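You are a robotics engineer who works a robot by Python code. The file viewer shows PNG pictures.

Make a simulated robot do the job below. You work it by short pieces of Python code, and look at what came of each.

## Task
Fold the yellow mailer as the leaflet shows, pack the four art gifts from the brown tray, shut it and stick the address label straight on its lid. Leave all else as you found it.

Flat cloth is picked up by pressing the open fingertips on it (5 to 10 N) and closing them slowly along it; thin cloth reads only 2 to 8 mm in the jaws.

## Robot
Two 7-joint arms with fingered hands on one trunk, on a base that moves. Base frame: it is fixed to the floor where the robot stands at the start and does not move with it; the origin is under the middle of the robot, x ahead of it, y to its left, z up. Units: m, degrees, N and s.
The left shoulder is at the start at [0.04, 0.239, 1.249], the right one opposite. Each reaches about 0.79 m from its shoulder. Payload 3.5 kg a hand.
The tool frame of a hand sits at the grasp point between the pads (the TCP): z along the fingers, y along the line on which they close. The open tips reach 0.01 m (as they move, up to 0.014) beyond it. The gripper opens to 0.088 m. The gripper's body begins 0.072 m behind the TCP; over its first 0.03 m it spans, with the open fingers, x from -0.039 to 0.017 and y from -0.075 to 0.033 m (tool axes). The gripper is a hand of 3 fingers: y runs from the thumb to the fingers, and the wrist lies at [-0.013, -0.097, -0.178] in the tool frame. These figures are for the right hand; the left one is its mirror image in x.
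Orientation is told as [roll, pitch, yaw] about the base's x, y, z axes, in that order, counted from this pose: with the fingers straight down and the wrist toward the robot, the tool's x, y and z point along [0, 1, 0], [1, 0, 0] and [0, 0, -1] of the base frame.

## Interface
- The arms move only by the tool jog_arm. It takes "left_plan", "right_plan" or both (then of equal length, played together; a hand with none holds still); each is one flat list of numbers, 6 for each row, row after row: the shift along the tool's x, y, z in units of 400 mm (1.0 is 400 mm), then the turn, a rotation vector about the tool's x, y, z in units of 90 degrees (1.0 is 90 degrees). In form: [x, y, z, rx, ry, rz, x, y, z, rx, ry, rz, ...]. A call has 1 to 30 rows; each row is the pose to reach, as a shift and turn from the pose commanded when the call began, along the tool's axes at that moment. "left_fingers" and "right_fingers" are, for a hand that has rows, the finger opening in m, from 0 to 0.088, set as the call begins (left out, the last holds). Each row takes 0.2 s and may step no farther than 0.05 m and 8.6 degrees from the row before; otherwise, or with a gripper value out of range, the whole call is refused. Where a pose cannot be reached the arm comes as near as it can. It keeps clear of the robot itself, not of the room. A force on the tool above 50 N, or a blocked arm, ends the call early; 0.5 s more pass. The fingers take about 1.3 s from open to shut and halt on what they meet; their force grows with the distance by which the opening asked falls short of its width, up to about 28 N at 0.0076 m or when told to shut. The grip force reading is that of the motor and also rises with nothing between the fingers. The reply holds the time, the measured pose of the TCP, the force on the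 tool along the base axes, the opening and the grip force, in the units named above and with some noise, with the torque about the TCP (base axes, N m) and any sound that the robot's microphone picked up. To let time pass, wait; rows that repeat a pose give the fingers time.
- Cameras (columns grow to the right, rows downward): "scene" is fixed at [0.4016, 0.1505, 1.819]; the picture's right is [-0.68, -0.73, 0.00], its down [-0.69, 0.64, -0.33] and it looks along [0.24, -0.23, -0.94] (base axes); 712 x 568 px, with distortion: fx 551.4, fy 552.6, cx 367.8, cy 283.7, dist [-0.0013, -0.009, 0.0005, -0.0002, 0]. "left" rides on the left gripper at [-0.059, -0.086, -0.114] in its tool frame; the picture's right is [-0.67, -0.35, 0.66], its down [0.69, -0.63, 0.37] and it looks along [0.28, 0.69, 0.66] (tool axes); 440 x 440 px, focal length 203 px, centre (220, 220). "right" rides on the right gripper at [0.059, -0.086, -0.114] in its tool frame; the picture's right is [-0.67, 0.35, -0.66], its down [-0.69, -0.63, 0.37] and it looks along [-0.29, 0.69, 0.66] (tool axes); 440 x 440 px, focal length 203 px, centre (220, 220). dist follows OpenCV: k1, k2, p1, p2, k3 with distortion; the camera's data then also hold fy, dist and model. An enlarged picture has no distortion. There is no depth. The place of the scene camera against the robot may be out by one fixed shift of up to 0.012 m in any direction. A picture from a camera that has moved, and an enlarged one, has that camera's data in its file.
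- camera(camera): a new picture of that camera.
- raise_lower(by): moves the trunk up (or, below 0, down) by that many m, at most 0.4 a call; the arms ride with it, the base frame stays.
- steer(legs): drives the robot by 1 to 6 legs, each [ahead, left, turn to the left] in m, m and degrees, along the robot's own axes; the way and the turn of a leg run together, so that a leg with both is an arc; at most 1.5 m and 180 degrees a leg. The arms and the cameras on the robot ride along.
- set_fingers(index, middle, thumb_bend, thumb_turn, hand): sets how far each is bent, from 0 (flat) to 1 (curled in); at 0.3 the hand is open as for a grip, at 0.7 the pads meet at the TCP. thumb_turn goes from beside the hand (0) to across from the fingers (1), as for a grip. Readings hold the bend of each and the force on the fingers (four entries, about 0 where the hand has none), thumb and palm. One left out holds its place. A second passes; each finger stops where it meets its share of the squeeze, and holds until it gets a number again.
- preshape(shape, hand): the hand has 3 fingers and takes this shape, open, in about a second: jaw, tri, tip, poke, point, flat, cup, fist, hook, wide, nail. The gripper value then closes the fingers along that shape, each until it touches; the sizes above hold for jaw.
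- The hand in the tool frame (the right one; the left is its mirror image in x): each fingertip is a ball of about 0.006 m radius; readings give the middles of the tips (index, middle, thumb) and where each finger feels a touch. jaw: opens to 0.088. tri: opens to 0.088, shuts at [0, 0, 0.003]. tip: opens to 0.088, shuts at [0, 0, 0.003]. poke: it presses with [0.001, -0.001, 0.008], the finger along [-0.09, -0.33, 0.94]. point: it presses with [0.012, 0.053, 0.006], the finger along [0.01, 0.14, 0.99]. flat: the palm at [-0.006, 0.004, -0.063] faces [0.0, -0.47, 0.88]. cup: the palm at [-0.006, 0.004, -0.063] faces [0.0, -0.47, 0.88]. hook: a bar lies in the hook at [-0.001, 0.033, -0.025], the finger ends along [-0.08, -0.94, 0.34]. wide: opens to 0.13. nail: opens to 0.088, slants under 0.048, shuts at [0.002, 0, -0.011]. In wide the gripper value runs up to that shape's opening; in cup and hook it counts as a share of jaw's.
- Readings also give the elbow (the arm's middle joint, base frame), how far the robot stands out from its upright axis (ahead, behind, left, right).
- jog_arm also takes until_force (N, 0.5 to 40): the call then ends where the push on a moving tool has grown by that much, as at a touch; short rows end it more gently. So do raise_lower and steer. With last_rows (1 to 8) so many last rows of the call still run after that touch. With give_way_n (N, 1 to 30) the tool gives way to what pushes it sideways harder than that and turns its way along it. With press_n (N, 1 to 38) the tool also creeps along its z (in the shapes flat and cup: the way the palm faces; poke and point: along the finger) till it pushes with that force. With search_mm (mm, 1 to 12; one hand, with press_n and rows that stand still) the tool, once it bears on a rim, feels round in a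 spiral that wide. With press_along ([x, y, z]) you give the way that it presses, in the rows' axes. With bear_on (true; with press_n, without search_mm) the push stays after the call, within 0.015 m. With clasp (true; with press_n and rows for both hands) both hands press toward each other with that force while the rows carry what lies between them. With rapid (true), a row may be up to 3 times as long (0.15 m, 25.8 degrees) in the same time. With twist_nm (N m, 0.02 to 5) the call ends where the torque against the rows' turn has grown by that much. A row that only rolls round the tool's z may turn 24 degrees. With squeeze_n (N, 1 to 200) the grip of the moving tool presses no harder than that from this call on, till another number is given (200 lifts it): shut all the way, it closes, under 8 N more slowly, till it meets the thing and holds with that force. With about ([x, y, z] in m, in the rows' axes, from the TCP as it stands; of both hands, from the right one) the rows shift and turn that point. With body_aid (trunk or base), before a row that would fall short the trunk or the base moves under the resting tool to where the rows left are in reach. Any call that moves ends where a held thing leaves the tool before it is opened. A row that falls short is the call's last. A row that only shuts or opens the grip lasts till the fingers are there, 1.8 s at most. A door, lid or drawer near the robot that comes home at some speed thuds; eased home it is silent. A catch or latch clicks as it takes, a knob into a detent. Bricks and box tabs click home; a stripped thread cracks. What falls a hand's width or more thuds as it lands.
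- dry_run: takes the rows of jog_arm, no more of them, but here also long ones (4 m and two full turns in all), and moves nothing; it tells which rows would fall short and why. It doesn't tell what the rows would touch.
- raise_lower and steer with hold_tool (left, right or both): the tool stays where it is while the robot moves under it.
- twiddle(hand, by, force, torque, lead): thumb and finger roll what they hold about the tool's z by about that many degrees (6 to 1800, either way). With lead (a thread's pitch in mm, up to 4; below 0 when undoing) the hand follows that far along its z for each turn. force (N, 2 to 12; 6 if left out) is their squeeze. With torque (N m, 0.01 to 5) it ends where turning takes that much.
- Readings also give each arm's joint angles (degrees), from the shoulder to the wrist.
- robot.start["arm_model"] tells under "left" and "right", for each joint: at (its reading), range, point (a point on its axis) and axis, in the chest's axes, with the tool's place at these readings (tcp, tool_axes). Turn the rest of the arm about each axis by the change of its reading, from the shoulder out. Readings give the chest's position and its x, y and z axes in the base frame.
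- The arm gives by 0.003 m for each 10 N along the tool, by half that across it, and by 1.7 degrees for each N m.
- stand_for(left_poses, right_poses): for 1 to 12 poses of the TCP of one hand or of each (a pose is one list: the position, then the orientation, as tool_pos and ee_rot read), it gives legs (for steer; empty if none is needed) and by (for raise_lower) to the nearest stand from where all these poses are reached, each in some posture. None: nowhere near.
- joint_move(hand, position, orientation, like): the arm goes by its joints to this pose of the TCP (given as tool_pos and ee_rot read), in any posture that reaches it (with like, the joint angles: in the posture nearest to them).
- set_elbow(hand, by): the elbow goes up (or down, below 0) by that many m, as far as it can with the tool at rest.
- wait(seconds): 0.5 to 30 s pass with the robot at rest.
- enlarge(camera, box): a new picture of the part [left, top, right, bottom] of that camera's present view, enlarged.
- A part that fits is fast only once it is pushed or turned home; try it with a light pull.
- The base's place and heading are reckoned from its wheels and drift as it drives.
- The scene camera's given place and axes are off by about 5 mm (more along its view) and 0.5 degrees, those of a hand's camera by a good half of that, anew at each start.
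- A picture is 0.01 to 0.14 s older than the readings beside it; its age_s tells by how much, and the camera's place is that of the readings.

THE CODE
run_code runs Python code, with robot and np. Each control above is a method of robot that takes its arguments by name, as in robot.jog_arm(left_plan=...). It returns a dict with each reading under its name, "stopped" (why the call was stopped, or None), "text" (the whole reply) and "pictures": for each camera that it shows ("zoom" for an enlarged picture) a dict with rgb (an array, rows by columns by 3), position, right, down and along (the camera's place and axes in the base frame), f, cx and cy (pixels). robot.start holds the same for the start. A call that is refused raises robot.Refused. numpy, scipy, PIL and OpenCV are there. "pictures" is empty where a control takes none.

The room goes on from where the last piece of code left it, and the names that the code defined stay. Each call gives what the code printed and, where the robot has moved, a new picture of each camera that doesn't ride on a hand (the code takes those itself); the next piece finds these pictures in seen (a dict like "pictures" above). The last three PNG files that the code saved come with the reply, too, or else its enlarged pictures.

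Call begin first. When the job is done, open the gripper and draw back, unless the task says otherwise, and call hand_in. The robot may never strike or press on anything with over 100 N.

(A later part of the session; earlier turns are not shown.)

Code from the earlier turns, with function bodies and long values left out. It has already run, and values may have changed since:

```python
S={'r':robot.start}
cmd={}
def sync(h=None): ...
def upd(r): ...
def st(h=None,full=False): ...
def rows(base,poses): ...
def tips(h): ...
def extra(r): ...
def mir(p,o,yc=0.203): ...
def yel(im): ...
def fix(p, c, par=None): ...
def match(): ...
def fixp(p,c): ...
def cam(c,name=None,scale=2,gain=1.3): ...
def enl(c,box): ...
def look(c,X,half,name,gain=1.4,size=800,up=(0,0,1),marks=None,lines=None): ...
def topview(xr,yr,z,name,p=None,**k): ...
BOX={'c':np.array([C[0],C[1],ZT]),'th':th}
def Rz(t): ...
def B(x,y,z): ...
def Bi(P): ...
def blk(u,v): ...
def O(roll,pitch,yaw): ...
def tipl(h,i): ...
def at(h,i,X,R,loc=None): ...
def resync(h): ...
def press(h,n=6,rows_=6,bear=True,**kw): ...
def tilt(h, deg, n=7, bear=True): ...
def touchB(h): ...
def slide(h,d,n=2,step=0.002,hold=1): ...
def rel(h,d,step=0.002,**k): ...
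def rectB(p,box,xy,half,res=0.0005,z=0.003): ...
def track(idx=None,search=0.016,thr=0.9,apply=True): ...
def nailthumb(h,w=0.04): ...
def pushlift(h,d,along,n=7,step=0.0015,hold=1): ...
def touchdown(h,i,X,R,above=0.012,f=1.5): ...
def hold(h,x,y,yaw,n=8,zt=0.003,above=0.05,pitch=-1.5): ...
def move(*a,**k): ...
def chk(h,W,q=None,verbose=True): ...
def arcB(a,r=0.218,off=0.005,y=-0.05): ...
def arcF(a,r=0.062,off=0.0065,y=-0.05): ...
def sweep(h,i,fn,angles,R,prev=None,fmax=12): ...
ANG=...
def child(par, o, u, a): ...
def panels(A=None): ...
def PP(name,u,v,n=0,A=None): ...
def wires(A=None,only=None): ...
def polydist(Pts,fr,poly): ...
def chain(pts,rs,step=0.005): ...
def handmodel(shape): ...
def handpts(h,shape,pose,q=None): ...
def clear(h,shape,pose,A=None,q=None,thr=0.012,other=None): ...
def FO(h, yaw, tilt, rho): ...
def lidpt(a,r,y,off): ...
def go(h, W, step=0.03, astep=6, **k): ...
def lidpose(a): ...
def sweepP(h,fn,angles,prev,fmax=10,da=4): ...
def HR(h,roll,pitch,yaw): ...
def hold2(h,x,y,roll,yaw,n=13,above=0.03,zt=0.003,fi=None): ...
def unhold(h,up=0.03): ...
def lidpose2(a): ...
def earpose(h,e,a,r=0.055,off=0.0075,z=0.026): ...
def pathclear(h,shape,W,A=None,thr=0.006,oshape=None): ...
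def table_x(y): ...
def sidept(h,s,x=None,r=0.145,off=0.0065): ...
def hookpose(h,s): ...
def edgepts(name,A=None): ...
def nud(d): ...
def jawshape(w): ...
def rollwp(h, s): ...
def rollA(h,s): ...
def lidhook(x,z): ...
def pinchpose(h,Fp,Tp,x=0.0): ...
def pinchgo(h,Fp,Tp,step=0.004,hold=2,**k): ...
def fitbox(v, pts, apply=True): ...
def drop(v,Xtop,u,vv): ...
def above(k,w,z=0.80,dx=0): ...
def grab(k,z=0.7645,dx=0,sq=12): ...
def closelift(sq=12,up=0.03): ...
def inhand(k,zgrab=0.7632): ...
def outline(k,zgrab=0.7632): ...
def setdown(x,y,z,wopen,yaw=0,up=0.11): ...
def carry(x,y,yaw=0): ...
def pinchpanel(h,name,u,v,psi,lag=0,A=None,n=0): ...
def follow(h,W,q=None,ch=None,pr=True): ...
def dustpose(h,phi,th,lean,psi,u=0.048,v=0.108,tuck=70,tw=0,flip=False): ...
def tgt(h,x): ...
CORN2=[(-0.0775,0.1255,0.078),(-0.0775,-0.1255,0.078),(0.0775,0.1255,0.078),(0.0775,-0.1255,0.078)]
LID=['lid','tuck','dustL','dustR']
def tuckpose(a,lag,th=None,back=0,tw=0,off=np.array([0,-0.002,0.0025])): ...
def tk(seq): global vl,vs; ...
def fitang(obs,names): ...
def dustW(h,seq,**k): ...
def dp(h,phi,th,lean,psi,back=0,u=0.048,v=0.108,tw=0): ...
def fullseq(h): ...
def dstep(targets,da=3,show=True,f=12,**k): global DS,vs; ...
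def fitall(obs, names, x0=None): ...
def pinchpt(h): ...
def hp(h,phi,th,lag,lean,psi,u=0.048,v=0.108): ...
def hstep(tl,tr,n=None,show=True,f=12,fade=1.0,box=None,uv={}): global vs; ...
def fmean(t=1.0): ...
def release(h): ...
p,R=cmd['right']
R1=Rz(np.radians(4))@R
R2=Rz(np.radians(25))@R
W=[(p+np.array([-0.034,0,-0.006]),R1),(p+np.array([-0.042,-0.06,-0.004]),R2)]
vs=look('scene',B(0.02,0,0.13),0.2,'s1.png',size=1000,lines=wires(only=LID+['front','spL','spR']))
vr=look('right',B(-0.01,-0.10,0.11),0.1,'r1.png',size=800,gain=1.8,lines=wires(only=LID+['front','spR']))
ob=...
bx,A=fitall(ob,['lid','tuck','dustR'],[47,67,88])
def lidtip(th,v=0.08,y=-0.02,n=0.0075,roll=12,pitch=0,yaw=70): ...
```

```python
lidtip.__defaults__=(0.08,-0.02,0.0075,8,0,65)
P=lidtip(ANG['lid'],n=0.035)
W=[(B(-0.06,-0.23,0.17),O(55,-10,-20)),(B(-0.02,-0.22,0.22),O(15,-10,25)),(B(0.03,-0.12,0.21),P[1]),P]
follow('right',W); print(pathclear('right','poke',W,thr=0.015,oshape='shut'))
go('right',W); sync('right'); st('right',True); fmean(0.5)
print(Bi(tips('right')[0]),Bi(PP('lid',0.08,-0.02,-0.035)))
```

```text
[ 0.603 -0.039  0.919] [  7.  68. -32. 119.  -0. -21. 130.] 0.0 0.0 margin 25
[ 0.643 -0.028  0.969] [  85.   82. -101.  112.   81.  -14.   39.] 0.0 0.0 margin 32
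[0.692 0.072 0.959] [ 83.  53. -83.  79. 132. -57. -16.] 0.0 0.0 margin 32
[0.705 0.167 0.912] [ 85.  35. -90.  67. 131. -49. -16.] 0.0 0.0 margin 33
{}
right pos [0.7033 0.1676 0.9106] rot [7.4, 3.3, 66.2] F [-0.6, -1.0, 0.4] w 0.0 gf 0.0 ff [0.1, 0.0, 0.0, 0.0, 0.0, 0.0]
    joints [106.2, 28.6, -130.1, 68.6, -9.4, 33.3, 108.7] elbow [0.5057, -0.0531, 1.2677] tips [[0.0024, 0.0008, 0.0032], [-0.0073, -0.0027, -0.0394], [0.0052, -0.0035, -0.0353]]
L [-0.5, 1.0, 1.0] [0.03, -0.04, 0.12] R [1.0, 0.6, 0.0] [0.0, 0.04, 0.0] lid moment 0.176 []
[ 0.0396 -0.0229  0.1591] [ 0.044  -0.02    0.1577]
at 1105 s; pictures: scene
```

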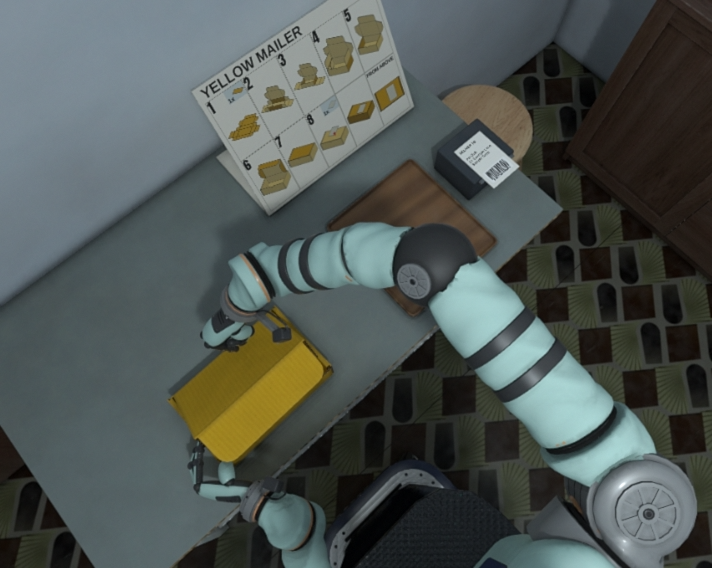

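```python
print(robot.dry_run(right_plan=rows(cmd['right'],[lidtip(47),lidtip(65),lidtip(90),lidtip(90,v=0.13)]))['text'][:200])
go('right',[lidtip(ANG['lid'],n=0.013)],step=0.01)
r=move(right=lidtip(ANG['lid'],n=0.003),step=0.0015,until_force=2.0,quiet=True); print(r['stopped'],r['right_finger forces'],touchB('right'),Bi(tips('right')[0]),Bi(PP('lid',0.08,-0.02,-0.0075))); fmean(0.5)
```

```text
every row is in reach
right fingertips at the last pose, as now bent (base frame): [[0.609, 0.17, 0.836], [0.622, 0.163, 0.878], [0.61, 0.168, 0.874]]
stopped in row 7 (right hand): the force on the tool changed by as much as was asked; the commanded pose now lies on the row's line, as far along as the tool got [0.2, 0.0, 0.0, 0.1, 0.0, 0.0] None [ 0.0227 -0.0213  0.1377] [ 0.0253 -0.02    0.1375]
L [0.2, -1.1, 1.1] [0.0, -0.06, 0.06] R [-0.2, 0.3, -0.1] [0.03, 0.01, -0.02] lid moment 0.063 []
at 1109 s; pictures: scene
```

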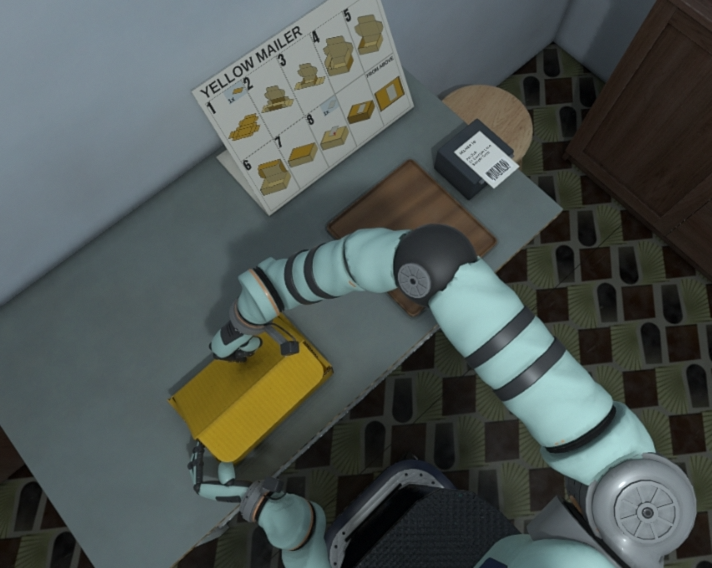

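```python
sync('right')
r=upd(robot.jog_arm(left_plan=[0.]*6*4,left_fingers=0.012)); print(extra(r),r['left_finger forces'],r['right_finger forces']); fmean(0.5)
sync('left'); p,R=cmd['left']
R1=Rz(np.radians(-4))@R; R2=Rz(np.radians(-25))@R
W=[(p+np.array([-0.034,0,-0.006]),R1),(p+np.array([-0.042,0.06,-0.004]),R2)]
print(pathclear('left','j10',W,thr=0.006))
go('left',W,step=0.006,astep=3,until_force=4); st('left',True); r=fmean(0.5); print(r['right_finger forces'])
vs=look('scene',B(0.02,0,0.13),0.2,'s1.png',size=1000,lines=wires(only=LID+['front','spL','spR']))
vl=look('left',B(-0.01,0.10,0.11),0.1,'l1.png',size=800,gain=1.6,lines=wires(only=LID+['front','spL']))
```

```text
[] [0.0, 0.0, 0.0, 0.0, 0.0, 0.1] [0.8, 0.0, 0.0, 0.0, 0.0, 0.0]
L [-0.6, -0.5, 0.5] [-0.01, -0.02, 0.03] R [1.4, 0.2, -0.1] [-0.03, -0.01, -0.03] lid moment 0.084 []
{(0, 'thumb', 'dustL'): 1, (0, 'index', 'dustL'): 5}
left pos [0.5852 0.3701 0.8644] rot [-79.2, 0.9, 45.7] F [-0.3, -0.8, -0.5] w 0.0129 gf 0.2 ff [0.0, 0.0, 0.0, 0.0, 0.0, 0.0]
    joints [-11.5, 20.2, -21.5, 113.3, -42.6, -22.1, 151.5] elbow [0.1253, 0.5343, 0.9126] tips [[-0.0046, 0.012, 0.0026], [0.0098, 0.0122, 0.0043], [0.0016, -0.0137, 0.0025]]
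L [0.4, 0.2, -0.3] [-0.01, 0.02, 0.01] R [1.3, 0.4, 1.4] [0.01, -0.03, 0.0] lid moment 0.114 []
[1.8, 0.1, 0.1, 0.0, 0.0, 0.0]
at 1116 s; pictures: scene, s1.png, l1.png
```

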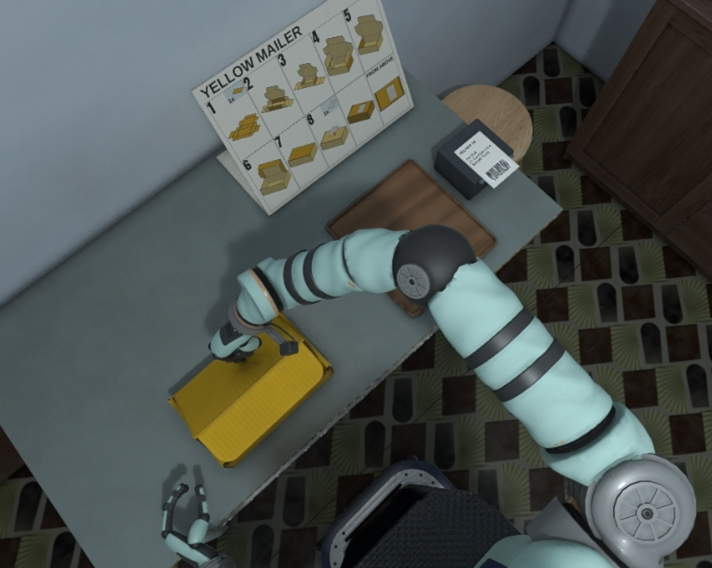

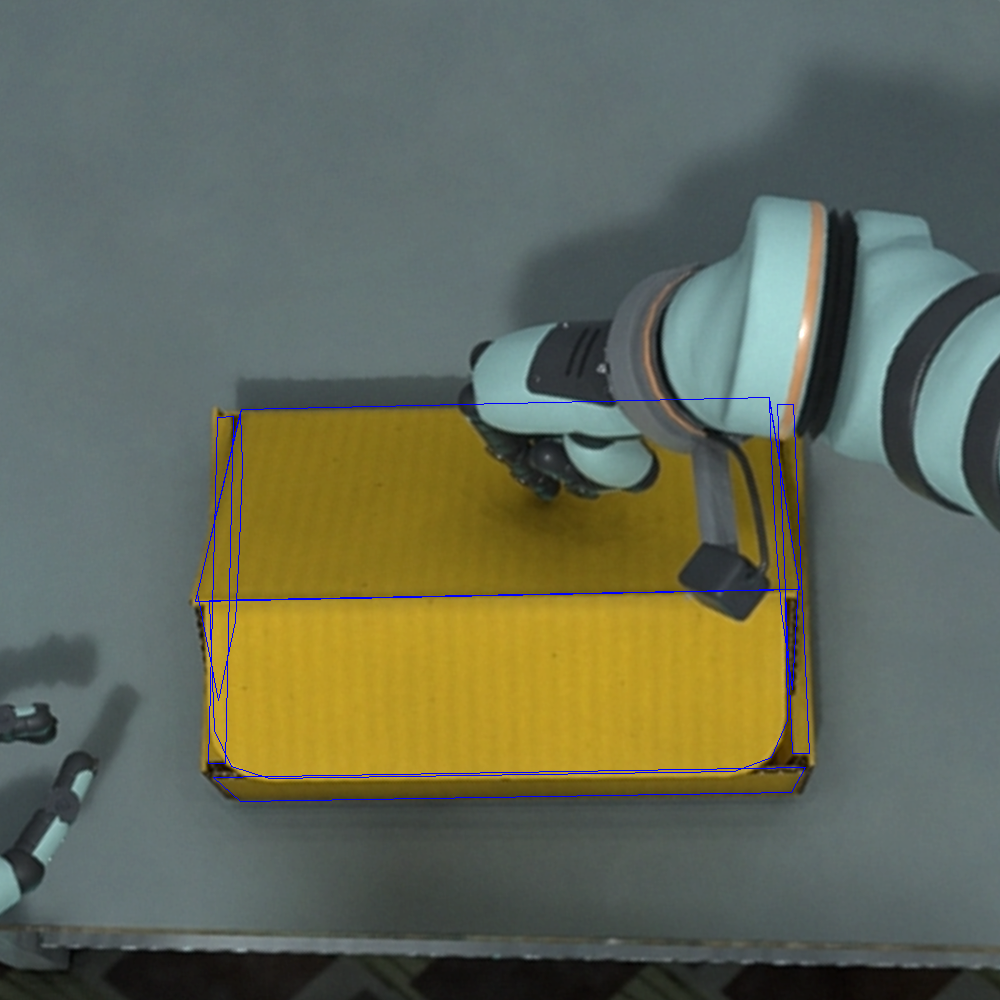

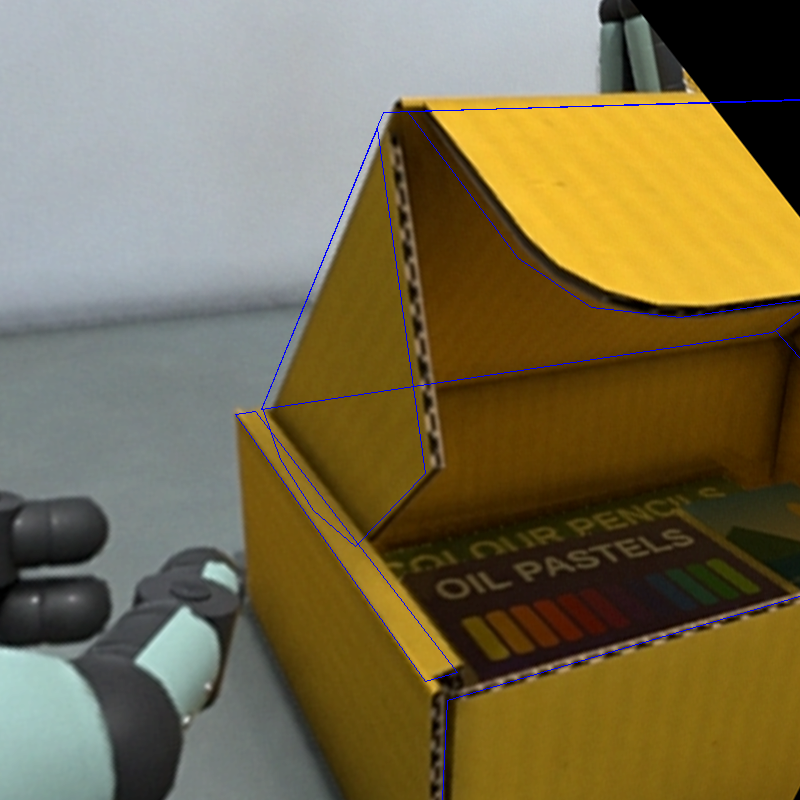

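```python
r=upd(robot.preshape(shape='poke',hand='left')); sync('left'); print(r['right_finger forces'],r['left_fingertips'])
def tucktip(th,a,u=0.048,y=0.02,n=0.0075,pitch=None,yaw=-30):
    pitch=np.interp(th+a,[114,165],[-45,-68]) if pitch is None else pitch
    return at('left',0,PP('tuck',u,y,-n,{'lid':th,'tuck':a}),O(0,pitch,yaw))
P=tucktip(47.5,67,n=0.03)
W=[(B(-0.13,0.19,0.15),O(-45,-25,15)),(B(-0.13,0.10,0.19),O(-10,-42,-20)),P]
follow('left',W); print(pathclear('left','poke',W,thr=0.015,oshape='poke'))
SQ=[(47.5,67),(50,85),(55,105),(62,105),(69,100)]
W2=[tucktip(*s) for s in SQ]; o=follow('left',W+W2,pr=False); print([(np.round(x[0]),round(x[3])) for x in o[-2:]])
for s,w in zip(SQ,W2):
    A={'lid':s[0],'tuck':s[1]}; print(s,Bi(PP('tuck',.069,0,0,A)),clear('left','poke',w,A,thr=0.012,other=handpts('right','poke',lidtip(s[0]))))
```

```text
[2.1, 0.0, 0.0, 0.1, 0.0, 0.1] [[-0.0016, 0.0051, 0.0039], [0.0082, -0.0023, -0.0354], [-0.0087, 0.0014, -0.0311]]
[0.529 0.381 0.899] [ -7.  54. -33. 132. -23. -36. 122.] 0.0 0.0 margin 12
[0.53  0.291 0.939] [ 13.  51. -51. 138. -18. -53.  91.] 0.0 0.0 margin 6
[0.568 0.215 0.936] [ 25.  37. -58. 127. -18. -57.  83.] 0.0 0.0 margin 17
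{}
[(array([ 21.,  30., -67.,  93., -88., -56., 145.]), 27), (array([ 21.,  29., -68.,  90., -90., -58., 149.]), 23)]
(47.5, 67) [-0.0948  0.      0.1524] [(-1, 'index', 'tuck')]
(50, 85) [-0.0854 -0.      0.1272] [(1, 'index', 'tuck')]
(55, 105) [-0.0684  0.      0.1006] [(2, 'index', 'tuck')]
(62, 105) [-0.0702 -0.      0.0825] [(3, 'index', 'tuck')]
(69, 100) [-0.0756  0.      0.0652] [(-2, 'index', 'front'), (3, 'index', 'tuck')]
at 1118 s; pictures: scene
```

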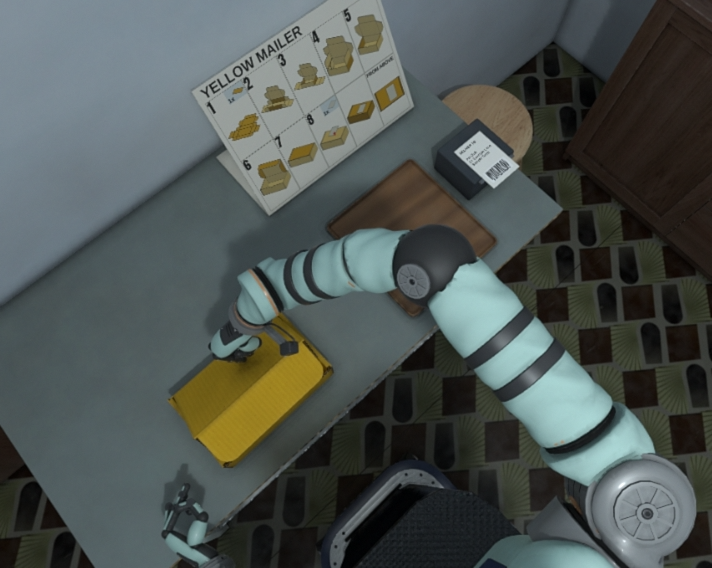

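```python
go('left',W); sync('left'); st('left',True); print(S['r']['right_finger forces'])
go('left',[tucktip(47.5,67,n=0.009)],step=0.008); sync('left'); print(S['r']['left_finger forces'],touchB('left'))
RO=cmd['right'][0]-lidtip(47.5)[0]; print(RO)
TS=np.array([47.5,67.])
def tstep(targets,da=2.5,u=0.048,f=8):
    global TS,vs,vl
    WL=[];WR=[];cur=TS.copy()
    for t in targets:
        t=np.array(t,float); n=int(np.ceil(np.abs((t-cur)*[2,1]).max()/da)) or 1
        for i in range(1,n+1):
            s=cur+(t-cur)*i/n; WL.append(tucktip(*s,u=u)); p,R=lidtip(s[0]); WR.append((p+RO,R))
        cur=t
    r=robot.dry_run(left_plan=rows(cmd['left'],WL),right_plan=rows(cmd['right'],WR))
    if 'every row is in reach' not in r['text']: print(r['text'][:500]); raise RuntimeError('reach')
    r=move(left=WL,right=WR,step=0.02,astep=8,quiet=True,until_force=f); TS=cur
    for h in('left','right'): print(h,r[h+'_force'],r[h+'_finger forces'],touchB(h))
    print(extra(r)); A={'lid':cur[0],'tuck':cur[1]}
    vs=look('scene',B(0.0,0,0.11),0.18,'s1.png',size=900,lines=wires(A,only=['lid','tuck','front','spL','spR']))
    vl=look('left',B(-0.07,0.05,0.10),0.08,'l1.png',size=800,gain=1.5,lines=wires(A,only=['lid','tuck','front']))
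    return r
r=tstep([(49,80),(52,92)])
```

```text
left pos [0.5686 0.2154 0.935 ] rot [0.3, -45.5, -30.0] F [0.6, -0.4, 0.0] w 0.0 gf 0.1 ff [0.0, 0.0, 0.0, 0.0, 0.0, 0.0]
    joints [27.4, 39.0, -60.7, 127.4, -18.7, -58.8, 87.2] elbow [0.3256, 0.5974, 0.9673] tips [[-0.0025, 0.0013, 0.0032], [0.0076, -0.002, -0.04], [-0.0053, -0.003, -0.0337]]
[1.7, 0.1, 0.0, 0.0, 0.0, 0.0]
[0.2, 0.1, 0.0, 0.1, 0.0, 0.1] None
[-0.002  -0.0011 -0.0001]
left [-2.2, 0.2, 1.4] [3.0, 0.1, 0.0, 0.0, 0.1, 0.0] [array([-0.0657,  0.0217,  0.1371]), None, None]
right [1.5, 0.6, 0.6] [1.2, 0.0, 0.0, 0.0, 0.0, 0.1] [array([ 0.018 , -0.0171,  0.1267]), None, None]
[]
at 1127 s; pictures: scene, s1.png, l1.png
```

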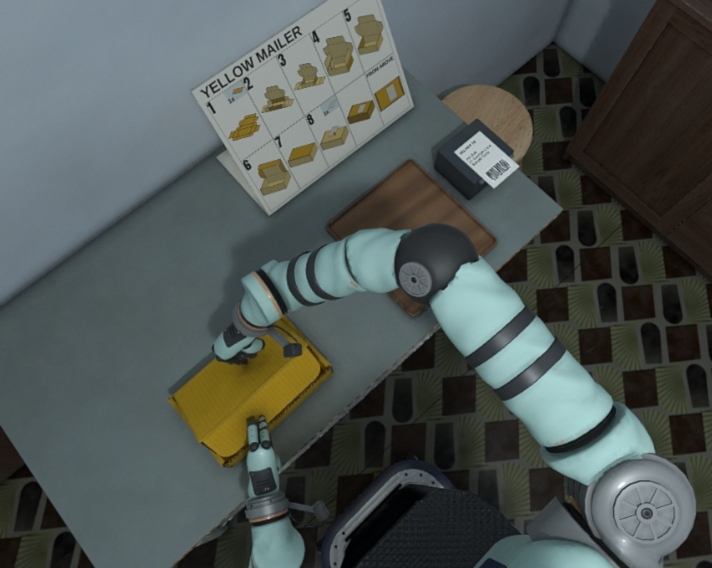

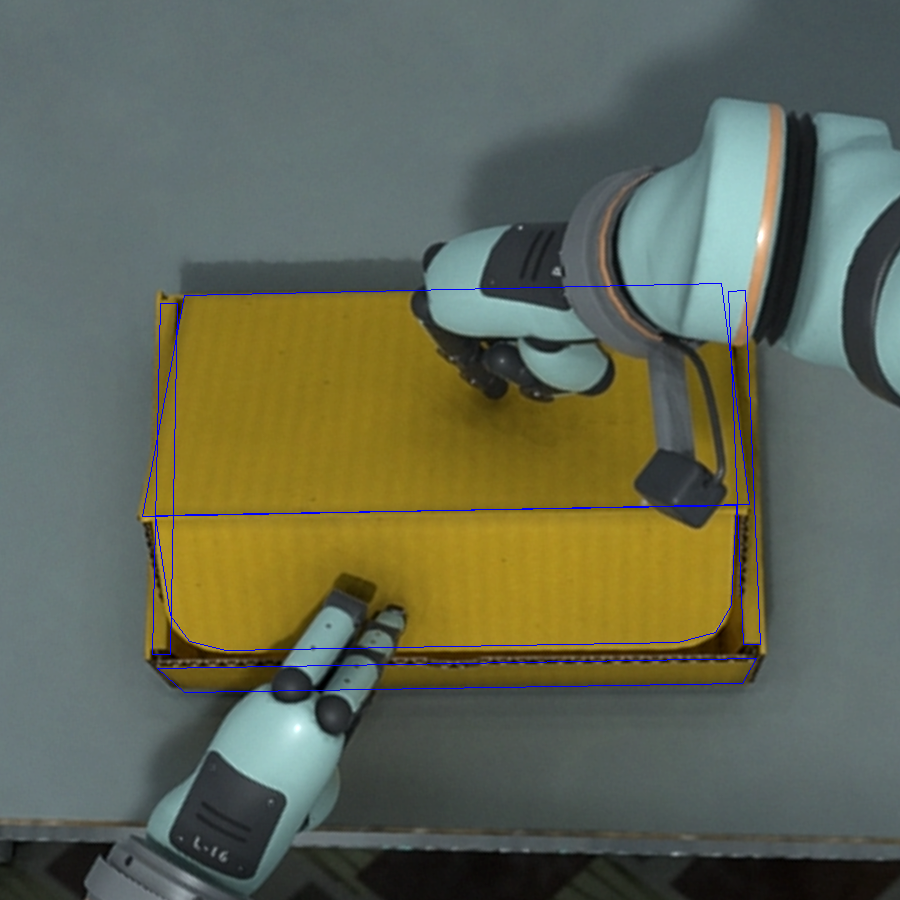

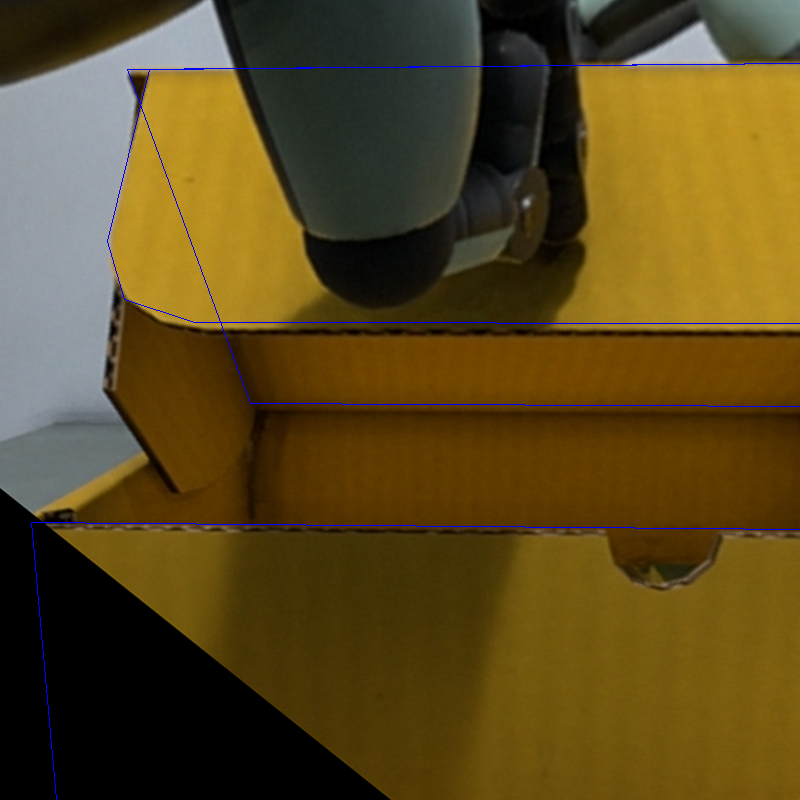

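```python
r=tstep([(57,105)],u=0.046)
```

```text
left [-3.8, -0.9, 0.3] [3.9, 0.0, 0.0, 0.1, 0.0, 0.0] [array([-0.0635,  0.0217,  0.1191]), None, None]
right [2.2, 0.2, 1.6] [2.9, 0.0, 0.0, 0.0, 0.0, 0.0] [array([ 0.0093, -0.0213,  0.1238]), None, None]
[]
at 1129 s; pictures: scene, s1.png, l1.png
```

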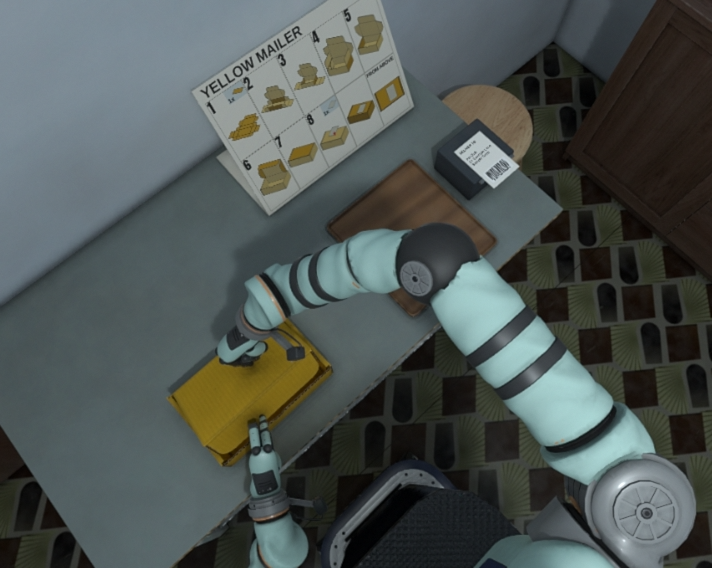

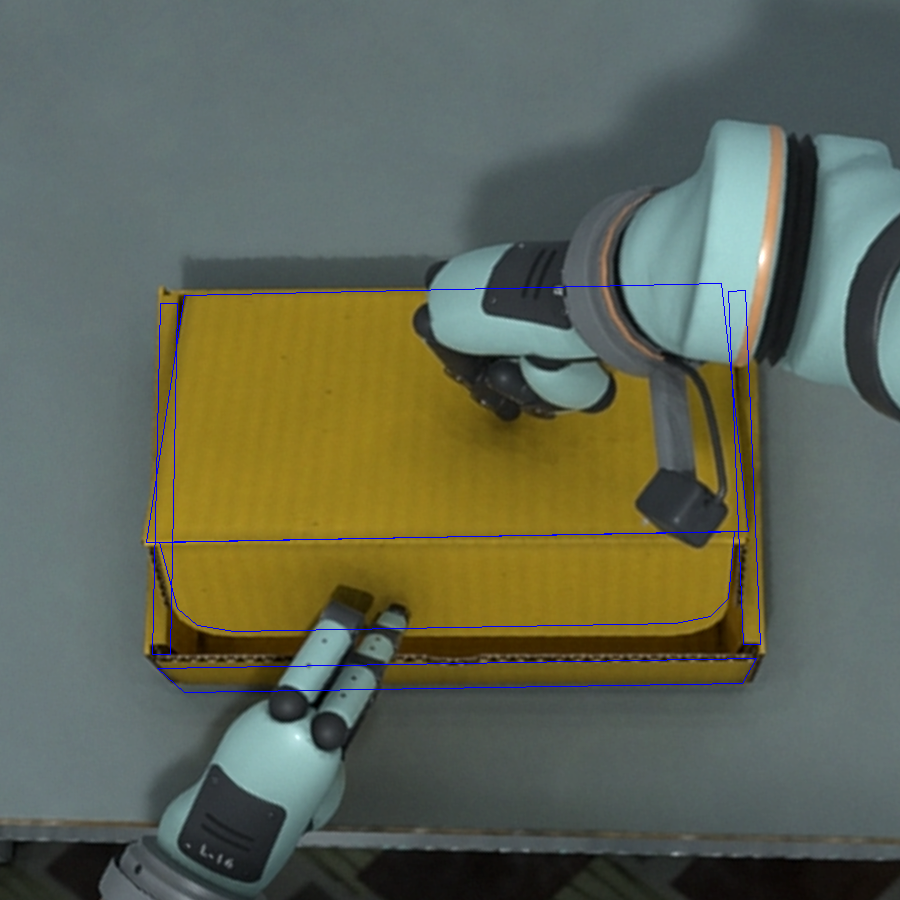

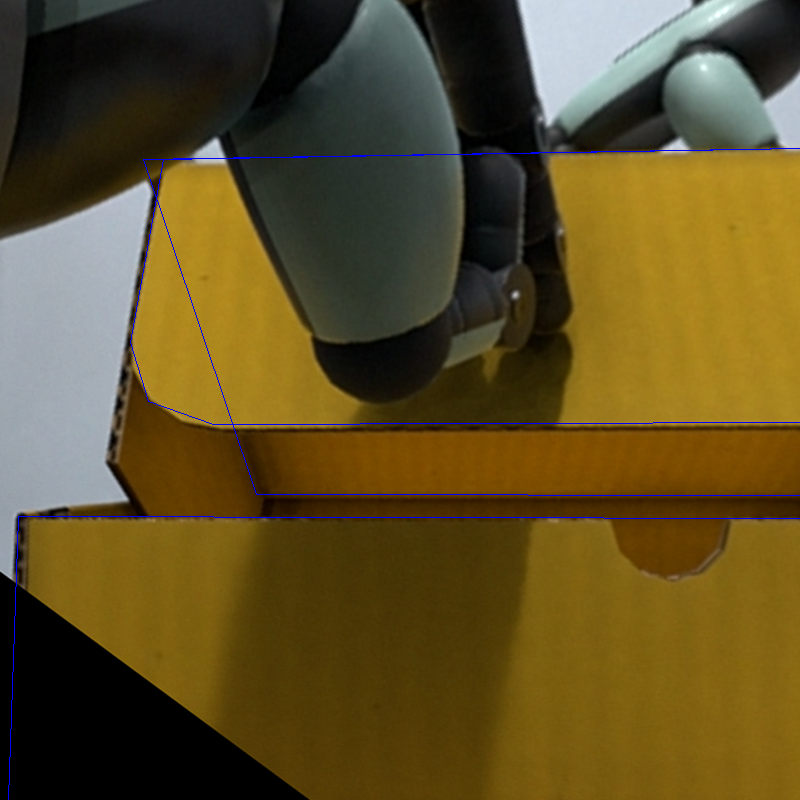

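```python
r=tstep([(63,107),(68,104)],u=0.043)
```

```text
left [-2.8, 0.9, -0.3] [2.7, 0.0, 0.1, 0.1, 0.0, 0.0] [array([-0.0674,  0.0226,  0.0929]), None, None]
right [2.4, -0.9, 3.9] [3.6, 0.0, 0.1, 0.0, 0.1, 0.1] [array([ 0.0032, -0.0221,  0.1101]), None, None]
[]
at 1131 s; pictures: scene, s1.png, l1.png
```

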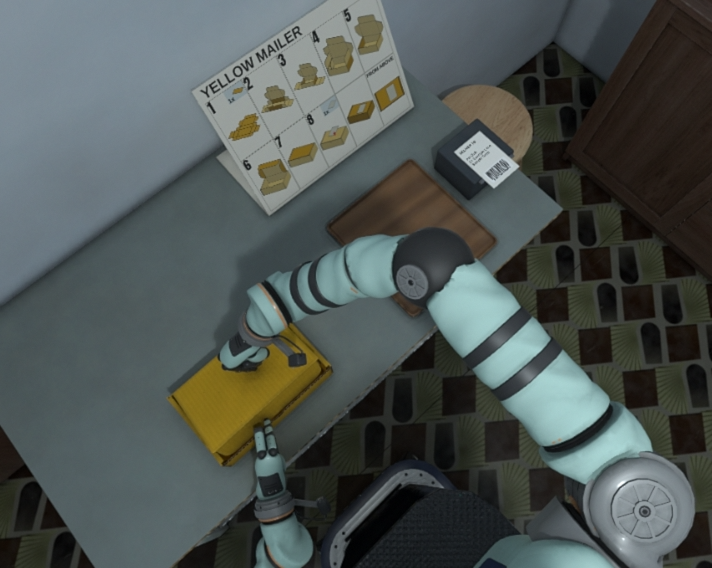

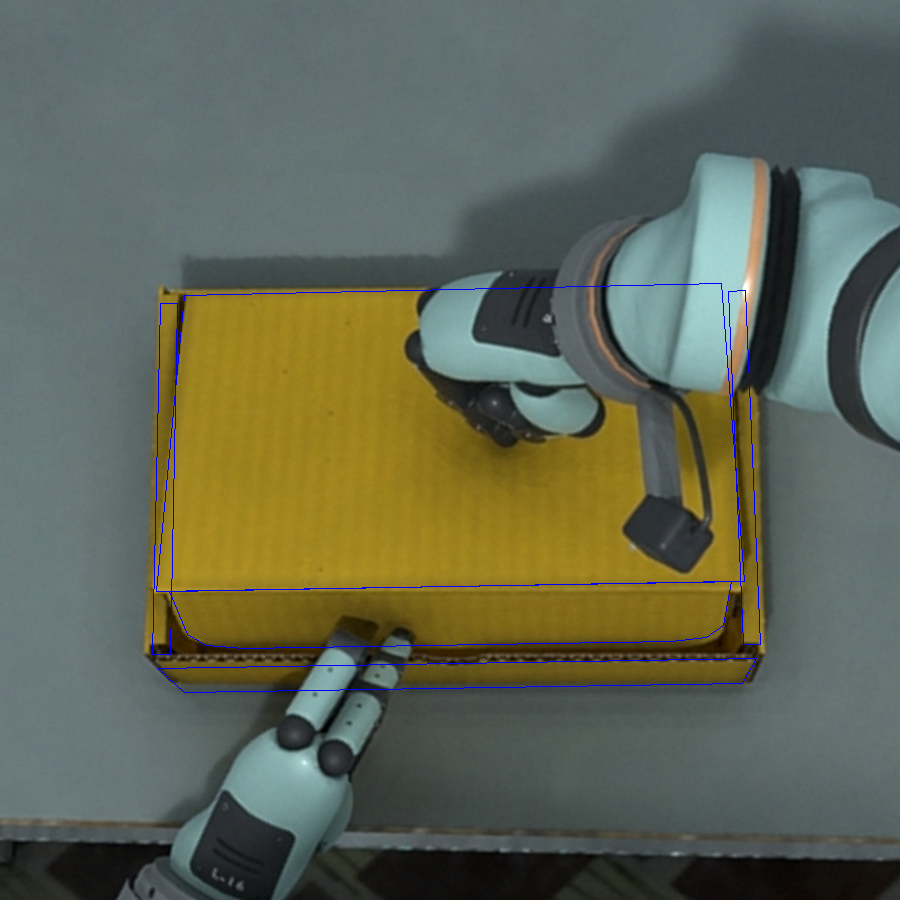

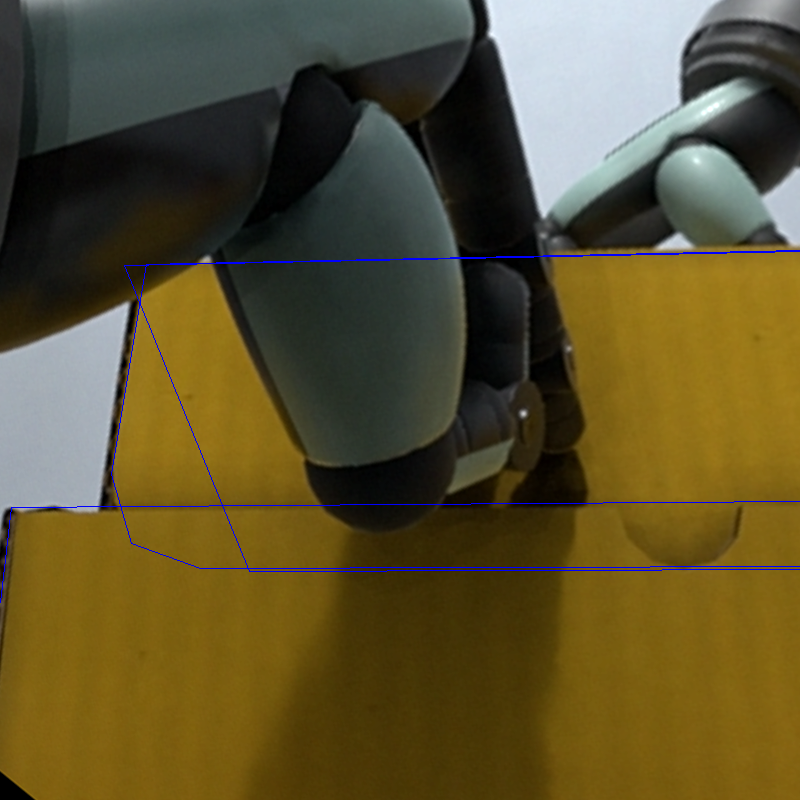

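```python
p,R=cmd['left']; go('left',[(p+np.array([-0.012,0,0.002]),R),(p+np.array([-0.04,0.01,0.006]),R)],step=0.006); print(S['r']['right_finger forces'],extra(S['r']))
BOX['c']=BOX['c']+np.array([0.003,0,0]); BOX['th']=np.radians(-0.1)
def lstep(ths,v=0.08,f=10):
    for th in ths:
        p,R=lidtip(th,v=v); r=move(right=(p+RO,R),step=0.0015,quiet=True,until_force=f)
        print(th,r['right_force'],r['right_finger forces'][0],touchB('right')[0] if touchB('right') else None,extra(r))
        if r['stopped']: break
lstep([72,76,80,84,87])
vs=look('scene',B(0.0,0,0.09),0.18,'s1.png',size=900)
vl=look('left',B(-0.07,0.03,0.08),0.1,'l1.png',size=800,gain=1.5)
```

```text
[3.2, 0.0, 0.0, 0.0, 0.0, 0.0] []
72 [-0.9, -2.2, 5.1] 4.4 [-0.0003 -0.0203  0.1051] []
76 [0.8, -0.9, 4.5] 4.8 [-0.0007 -0.018   0.0971] []
80 [0.3, -0.8, 5.7] 4.4 [-0.0001 -0.0156  0.0937] []
84 [1.4, -1.6, 4.6] 4.0 [-0.0013 -0.0135  0.0882] []
87 [1.4, 1.0, 2.6] 3.6 [-0.0049 -0.0137  0.0844] []
at 1140 s; pictures: scene, s1.png, l1.png
```

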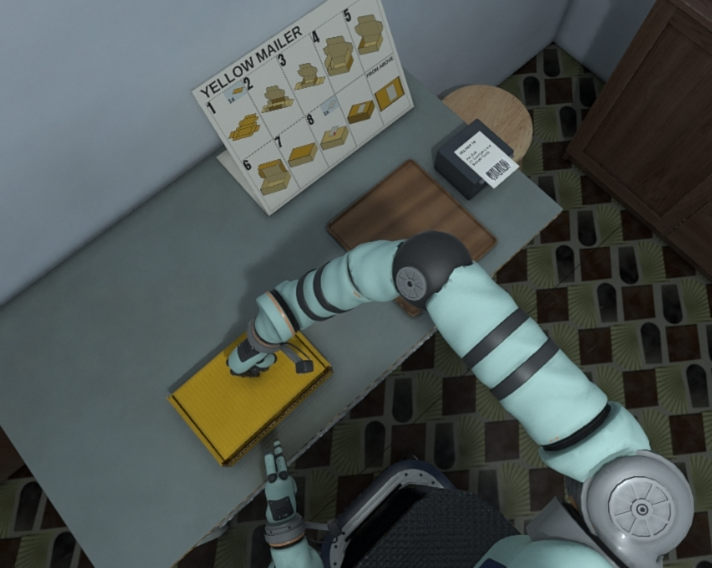

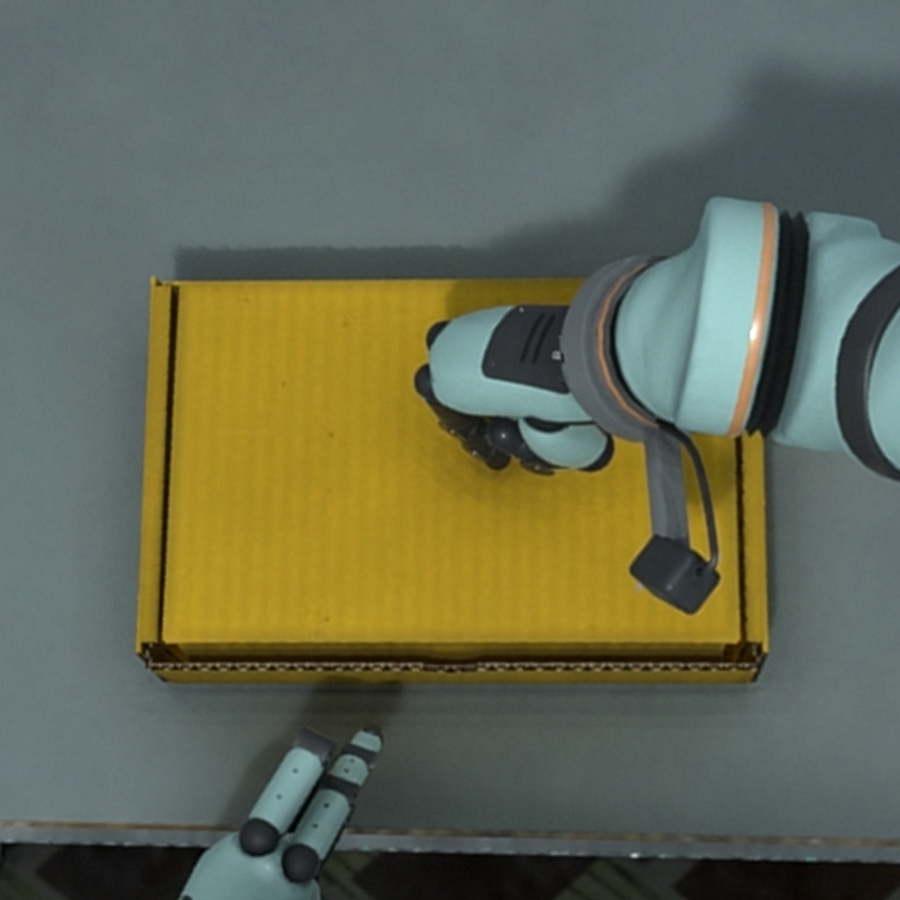

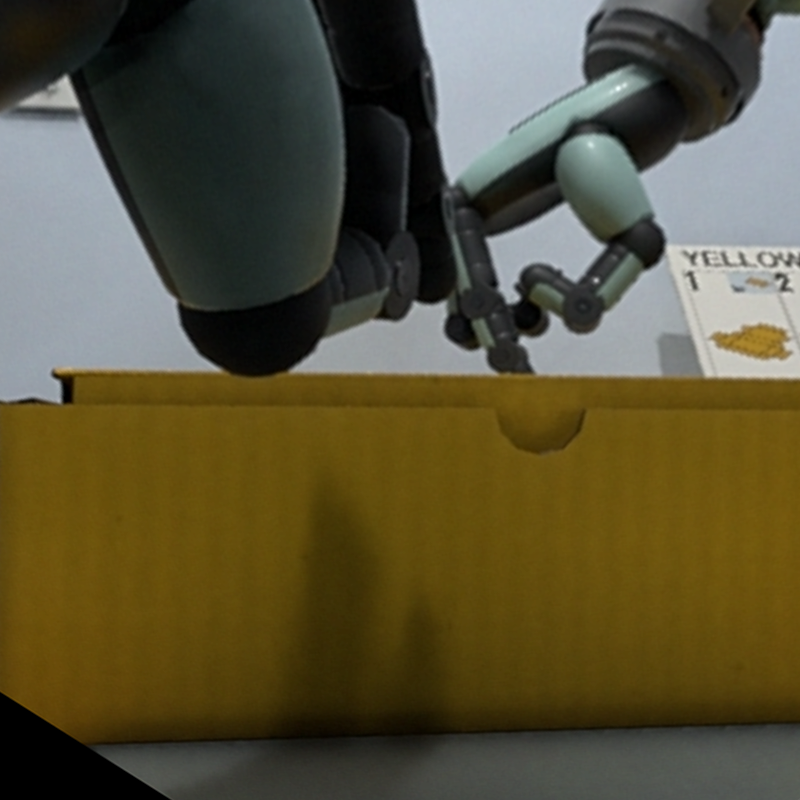

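```python
lstep([89,90,91,92,93],f=6)
vs=look('scene',B(0.0,0,0.09),0.18,'s1.png',size=900)
vl=look('left',B(-0.07,0.03,0.08),0.1,'l1.png',size=800,gain=1.5)
```

```text
89 [0.7, -0.5, 0.4] 0.6 [-0.008  -0.0222  0.0805] []
90 [0.9, -0.4, 2.8] 2.8 [-0.0039 -0.0168  0.0794] []
91 [1.0, 0.0, 2.9] 2.9 [ 0.0003 -0.0167  0.0768] []
92 [0.2, 1.1, 0.4] 0.7 [-0.0047 -0.0188  0.0771] []
93 [1.5, 0.1, 3.0] 3.1 [-0.0037 -0.0227  0.0762] []
at 1145 s; pictures: scene, s1.png, l1.png
```

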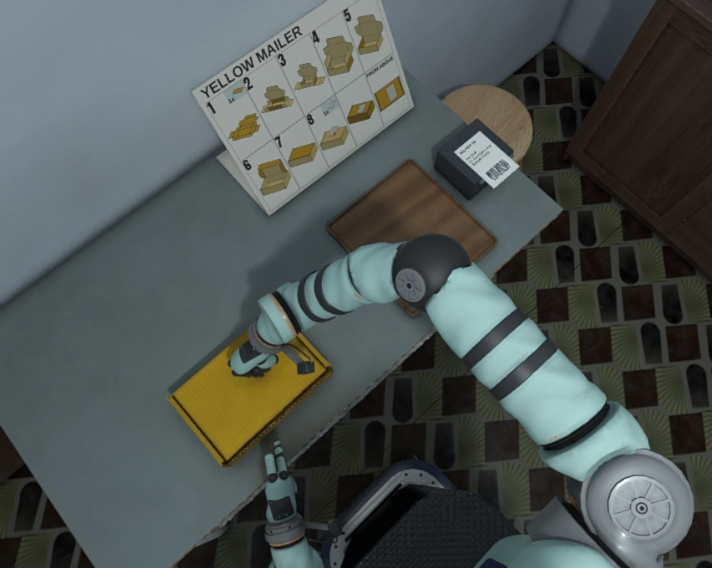

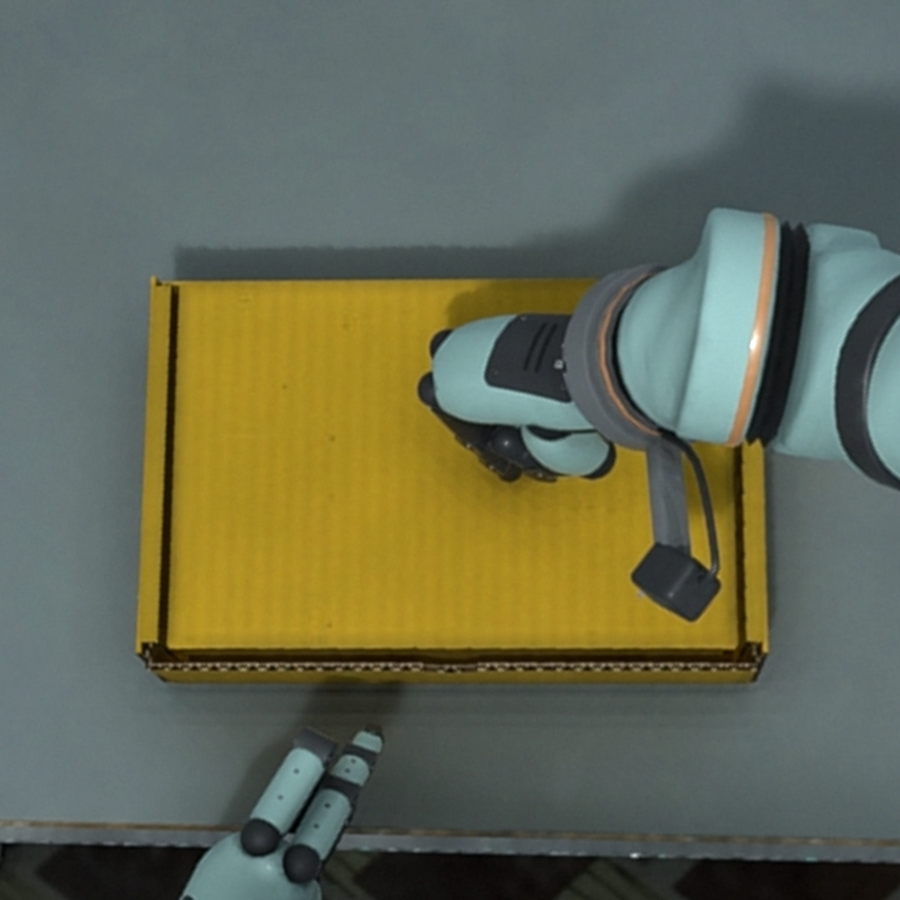

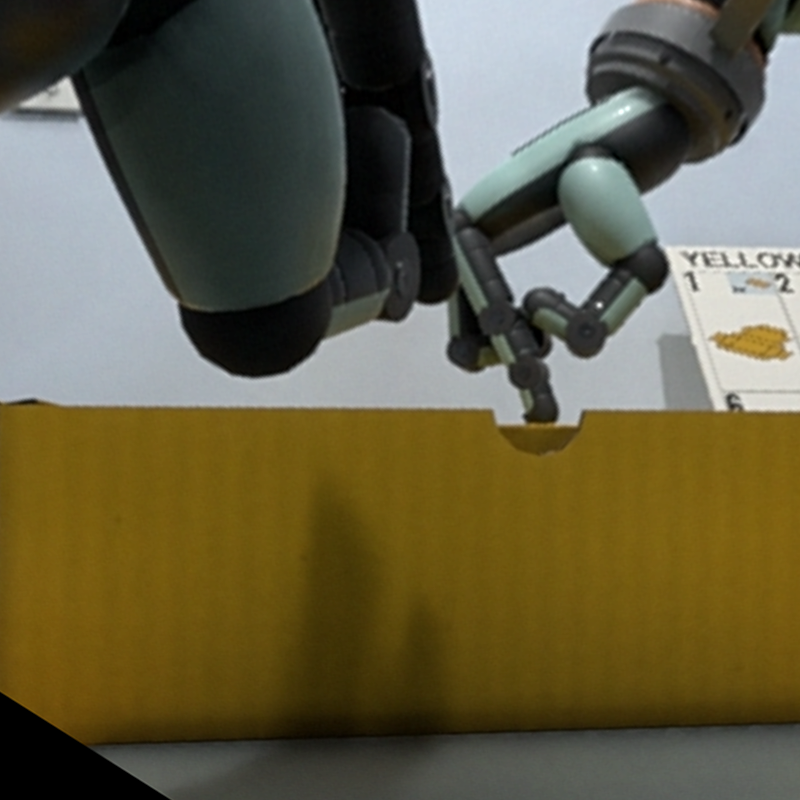

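```python
for i in range(3):
    r=upd(robot.wait(seconds=3)); print(r['right_force'],r['right_finger forces'][0],extra(r))
lstep([92,91,90,88,86],f=6)
vs=look('scene',B(0.0,0,0.09),0.18,'s1.png',size=900)
vl=look('left',B(-0.07,0.03,0.08),0.1,'l1.png',size=800,gain=1.5)
```

```text
[-0.8, -2.7, 5.2] 4.9 []
[-1.7, -2.0, 6.0] 6.2 []
[-1.2, -2.6, 6.3] 6.6 []
92 [-1.1, -0.2, 2.6] 2.3 [-0.0007 -0.0157  0.0763] []
91 [0.2, -0.3, 0.6] 0.1 None []
90 [0.1, -0.7, -1.2] 0.0 None []
88 [-0.2, 0.5, -0.3] 0.0 None []
86 [-0.7, 0.2, -0.9] 0.1 None []
at 1159 s; pictures: scene, s1.png, l1.png
```

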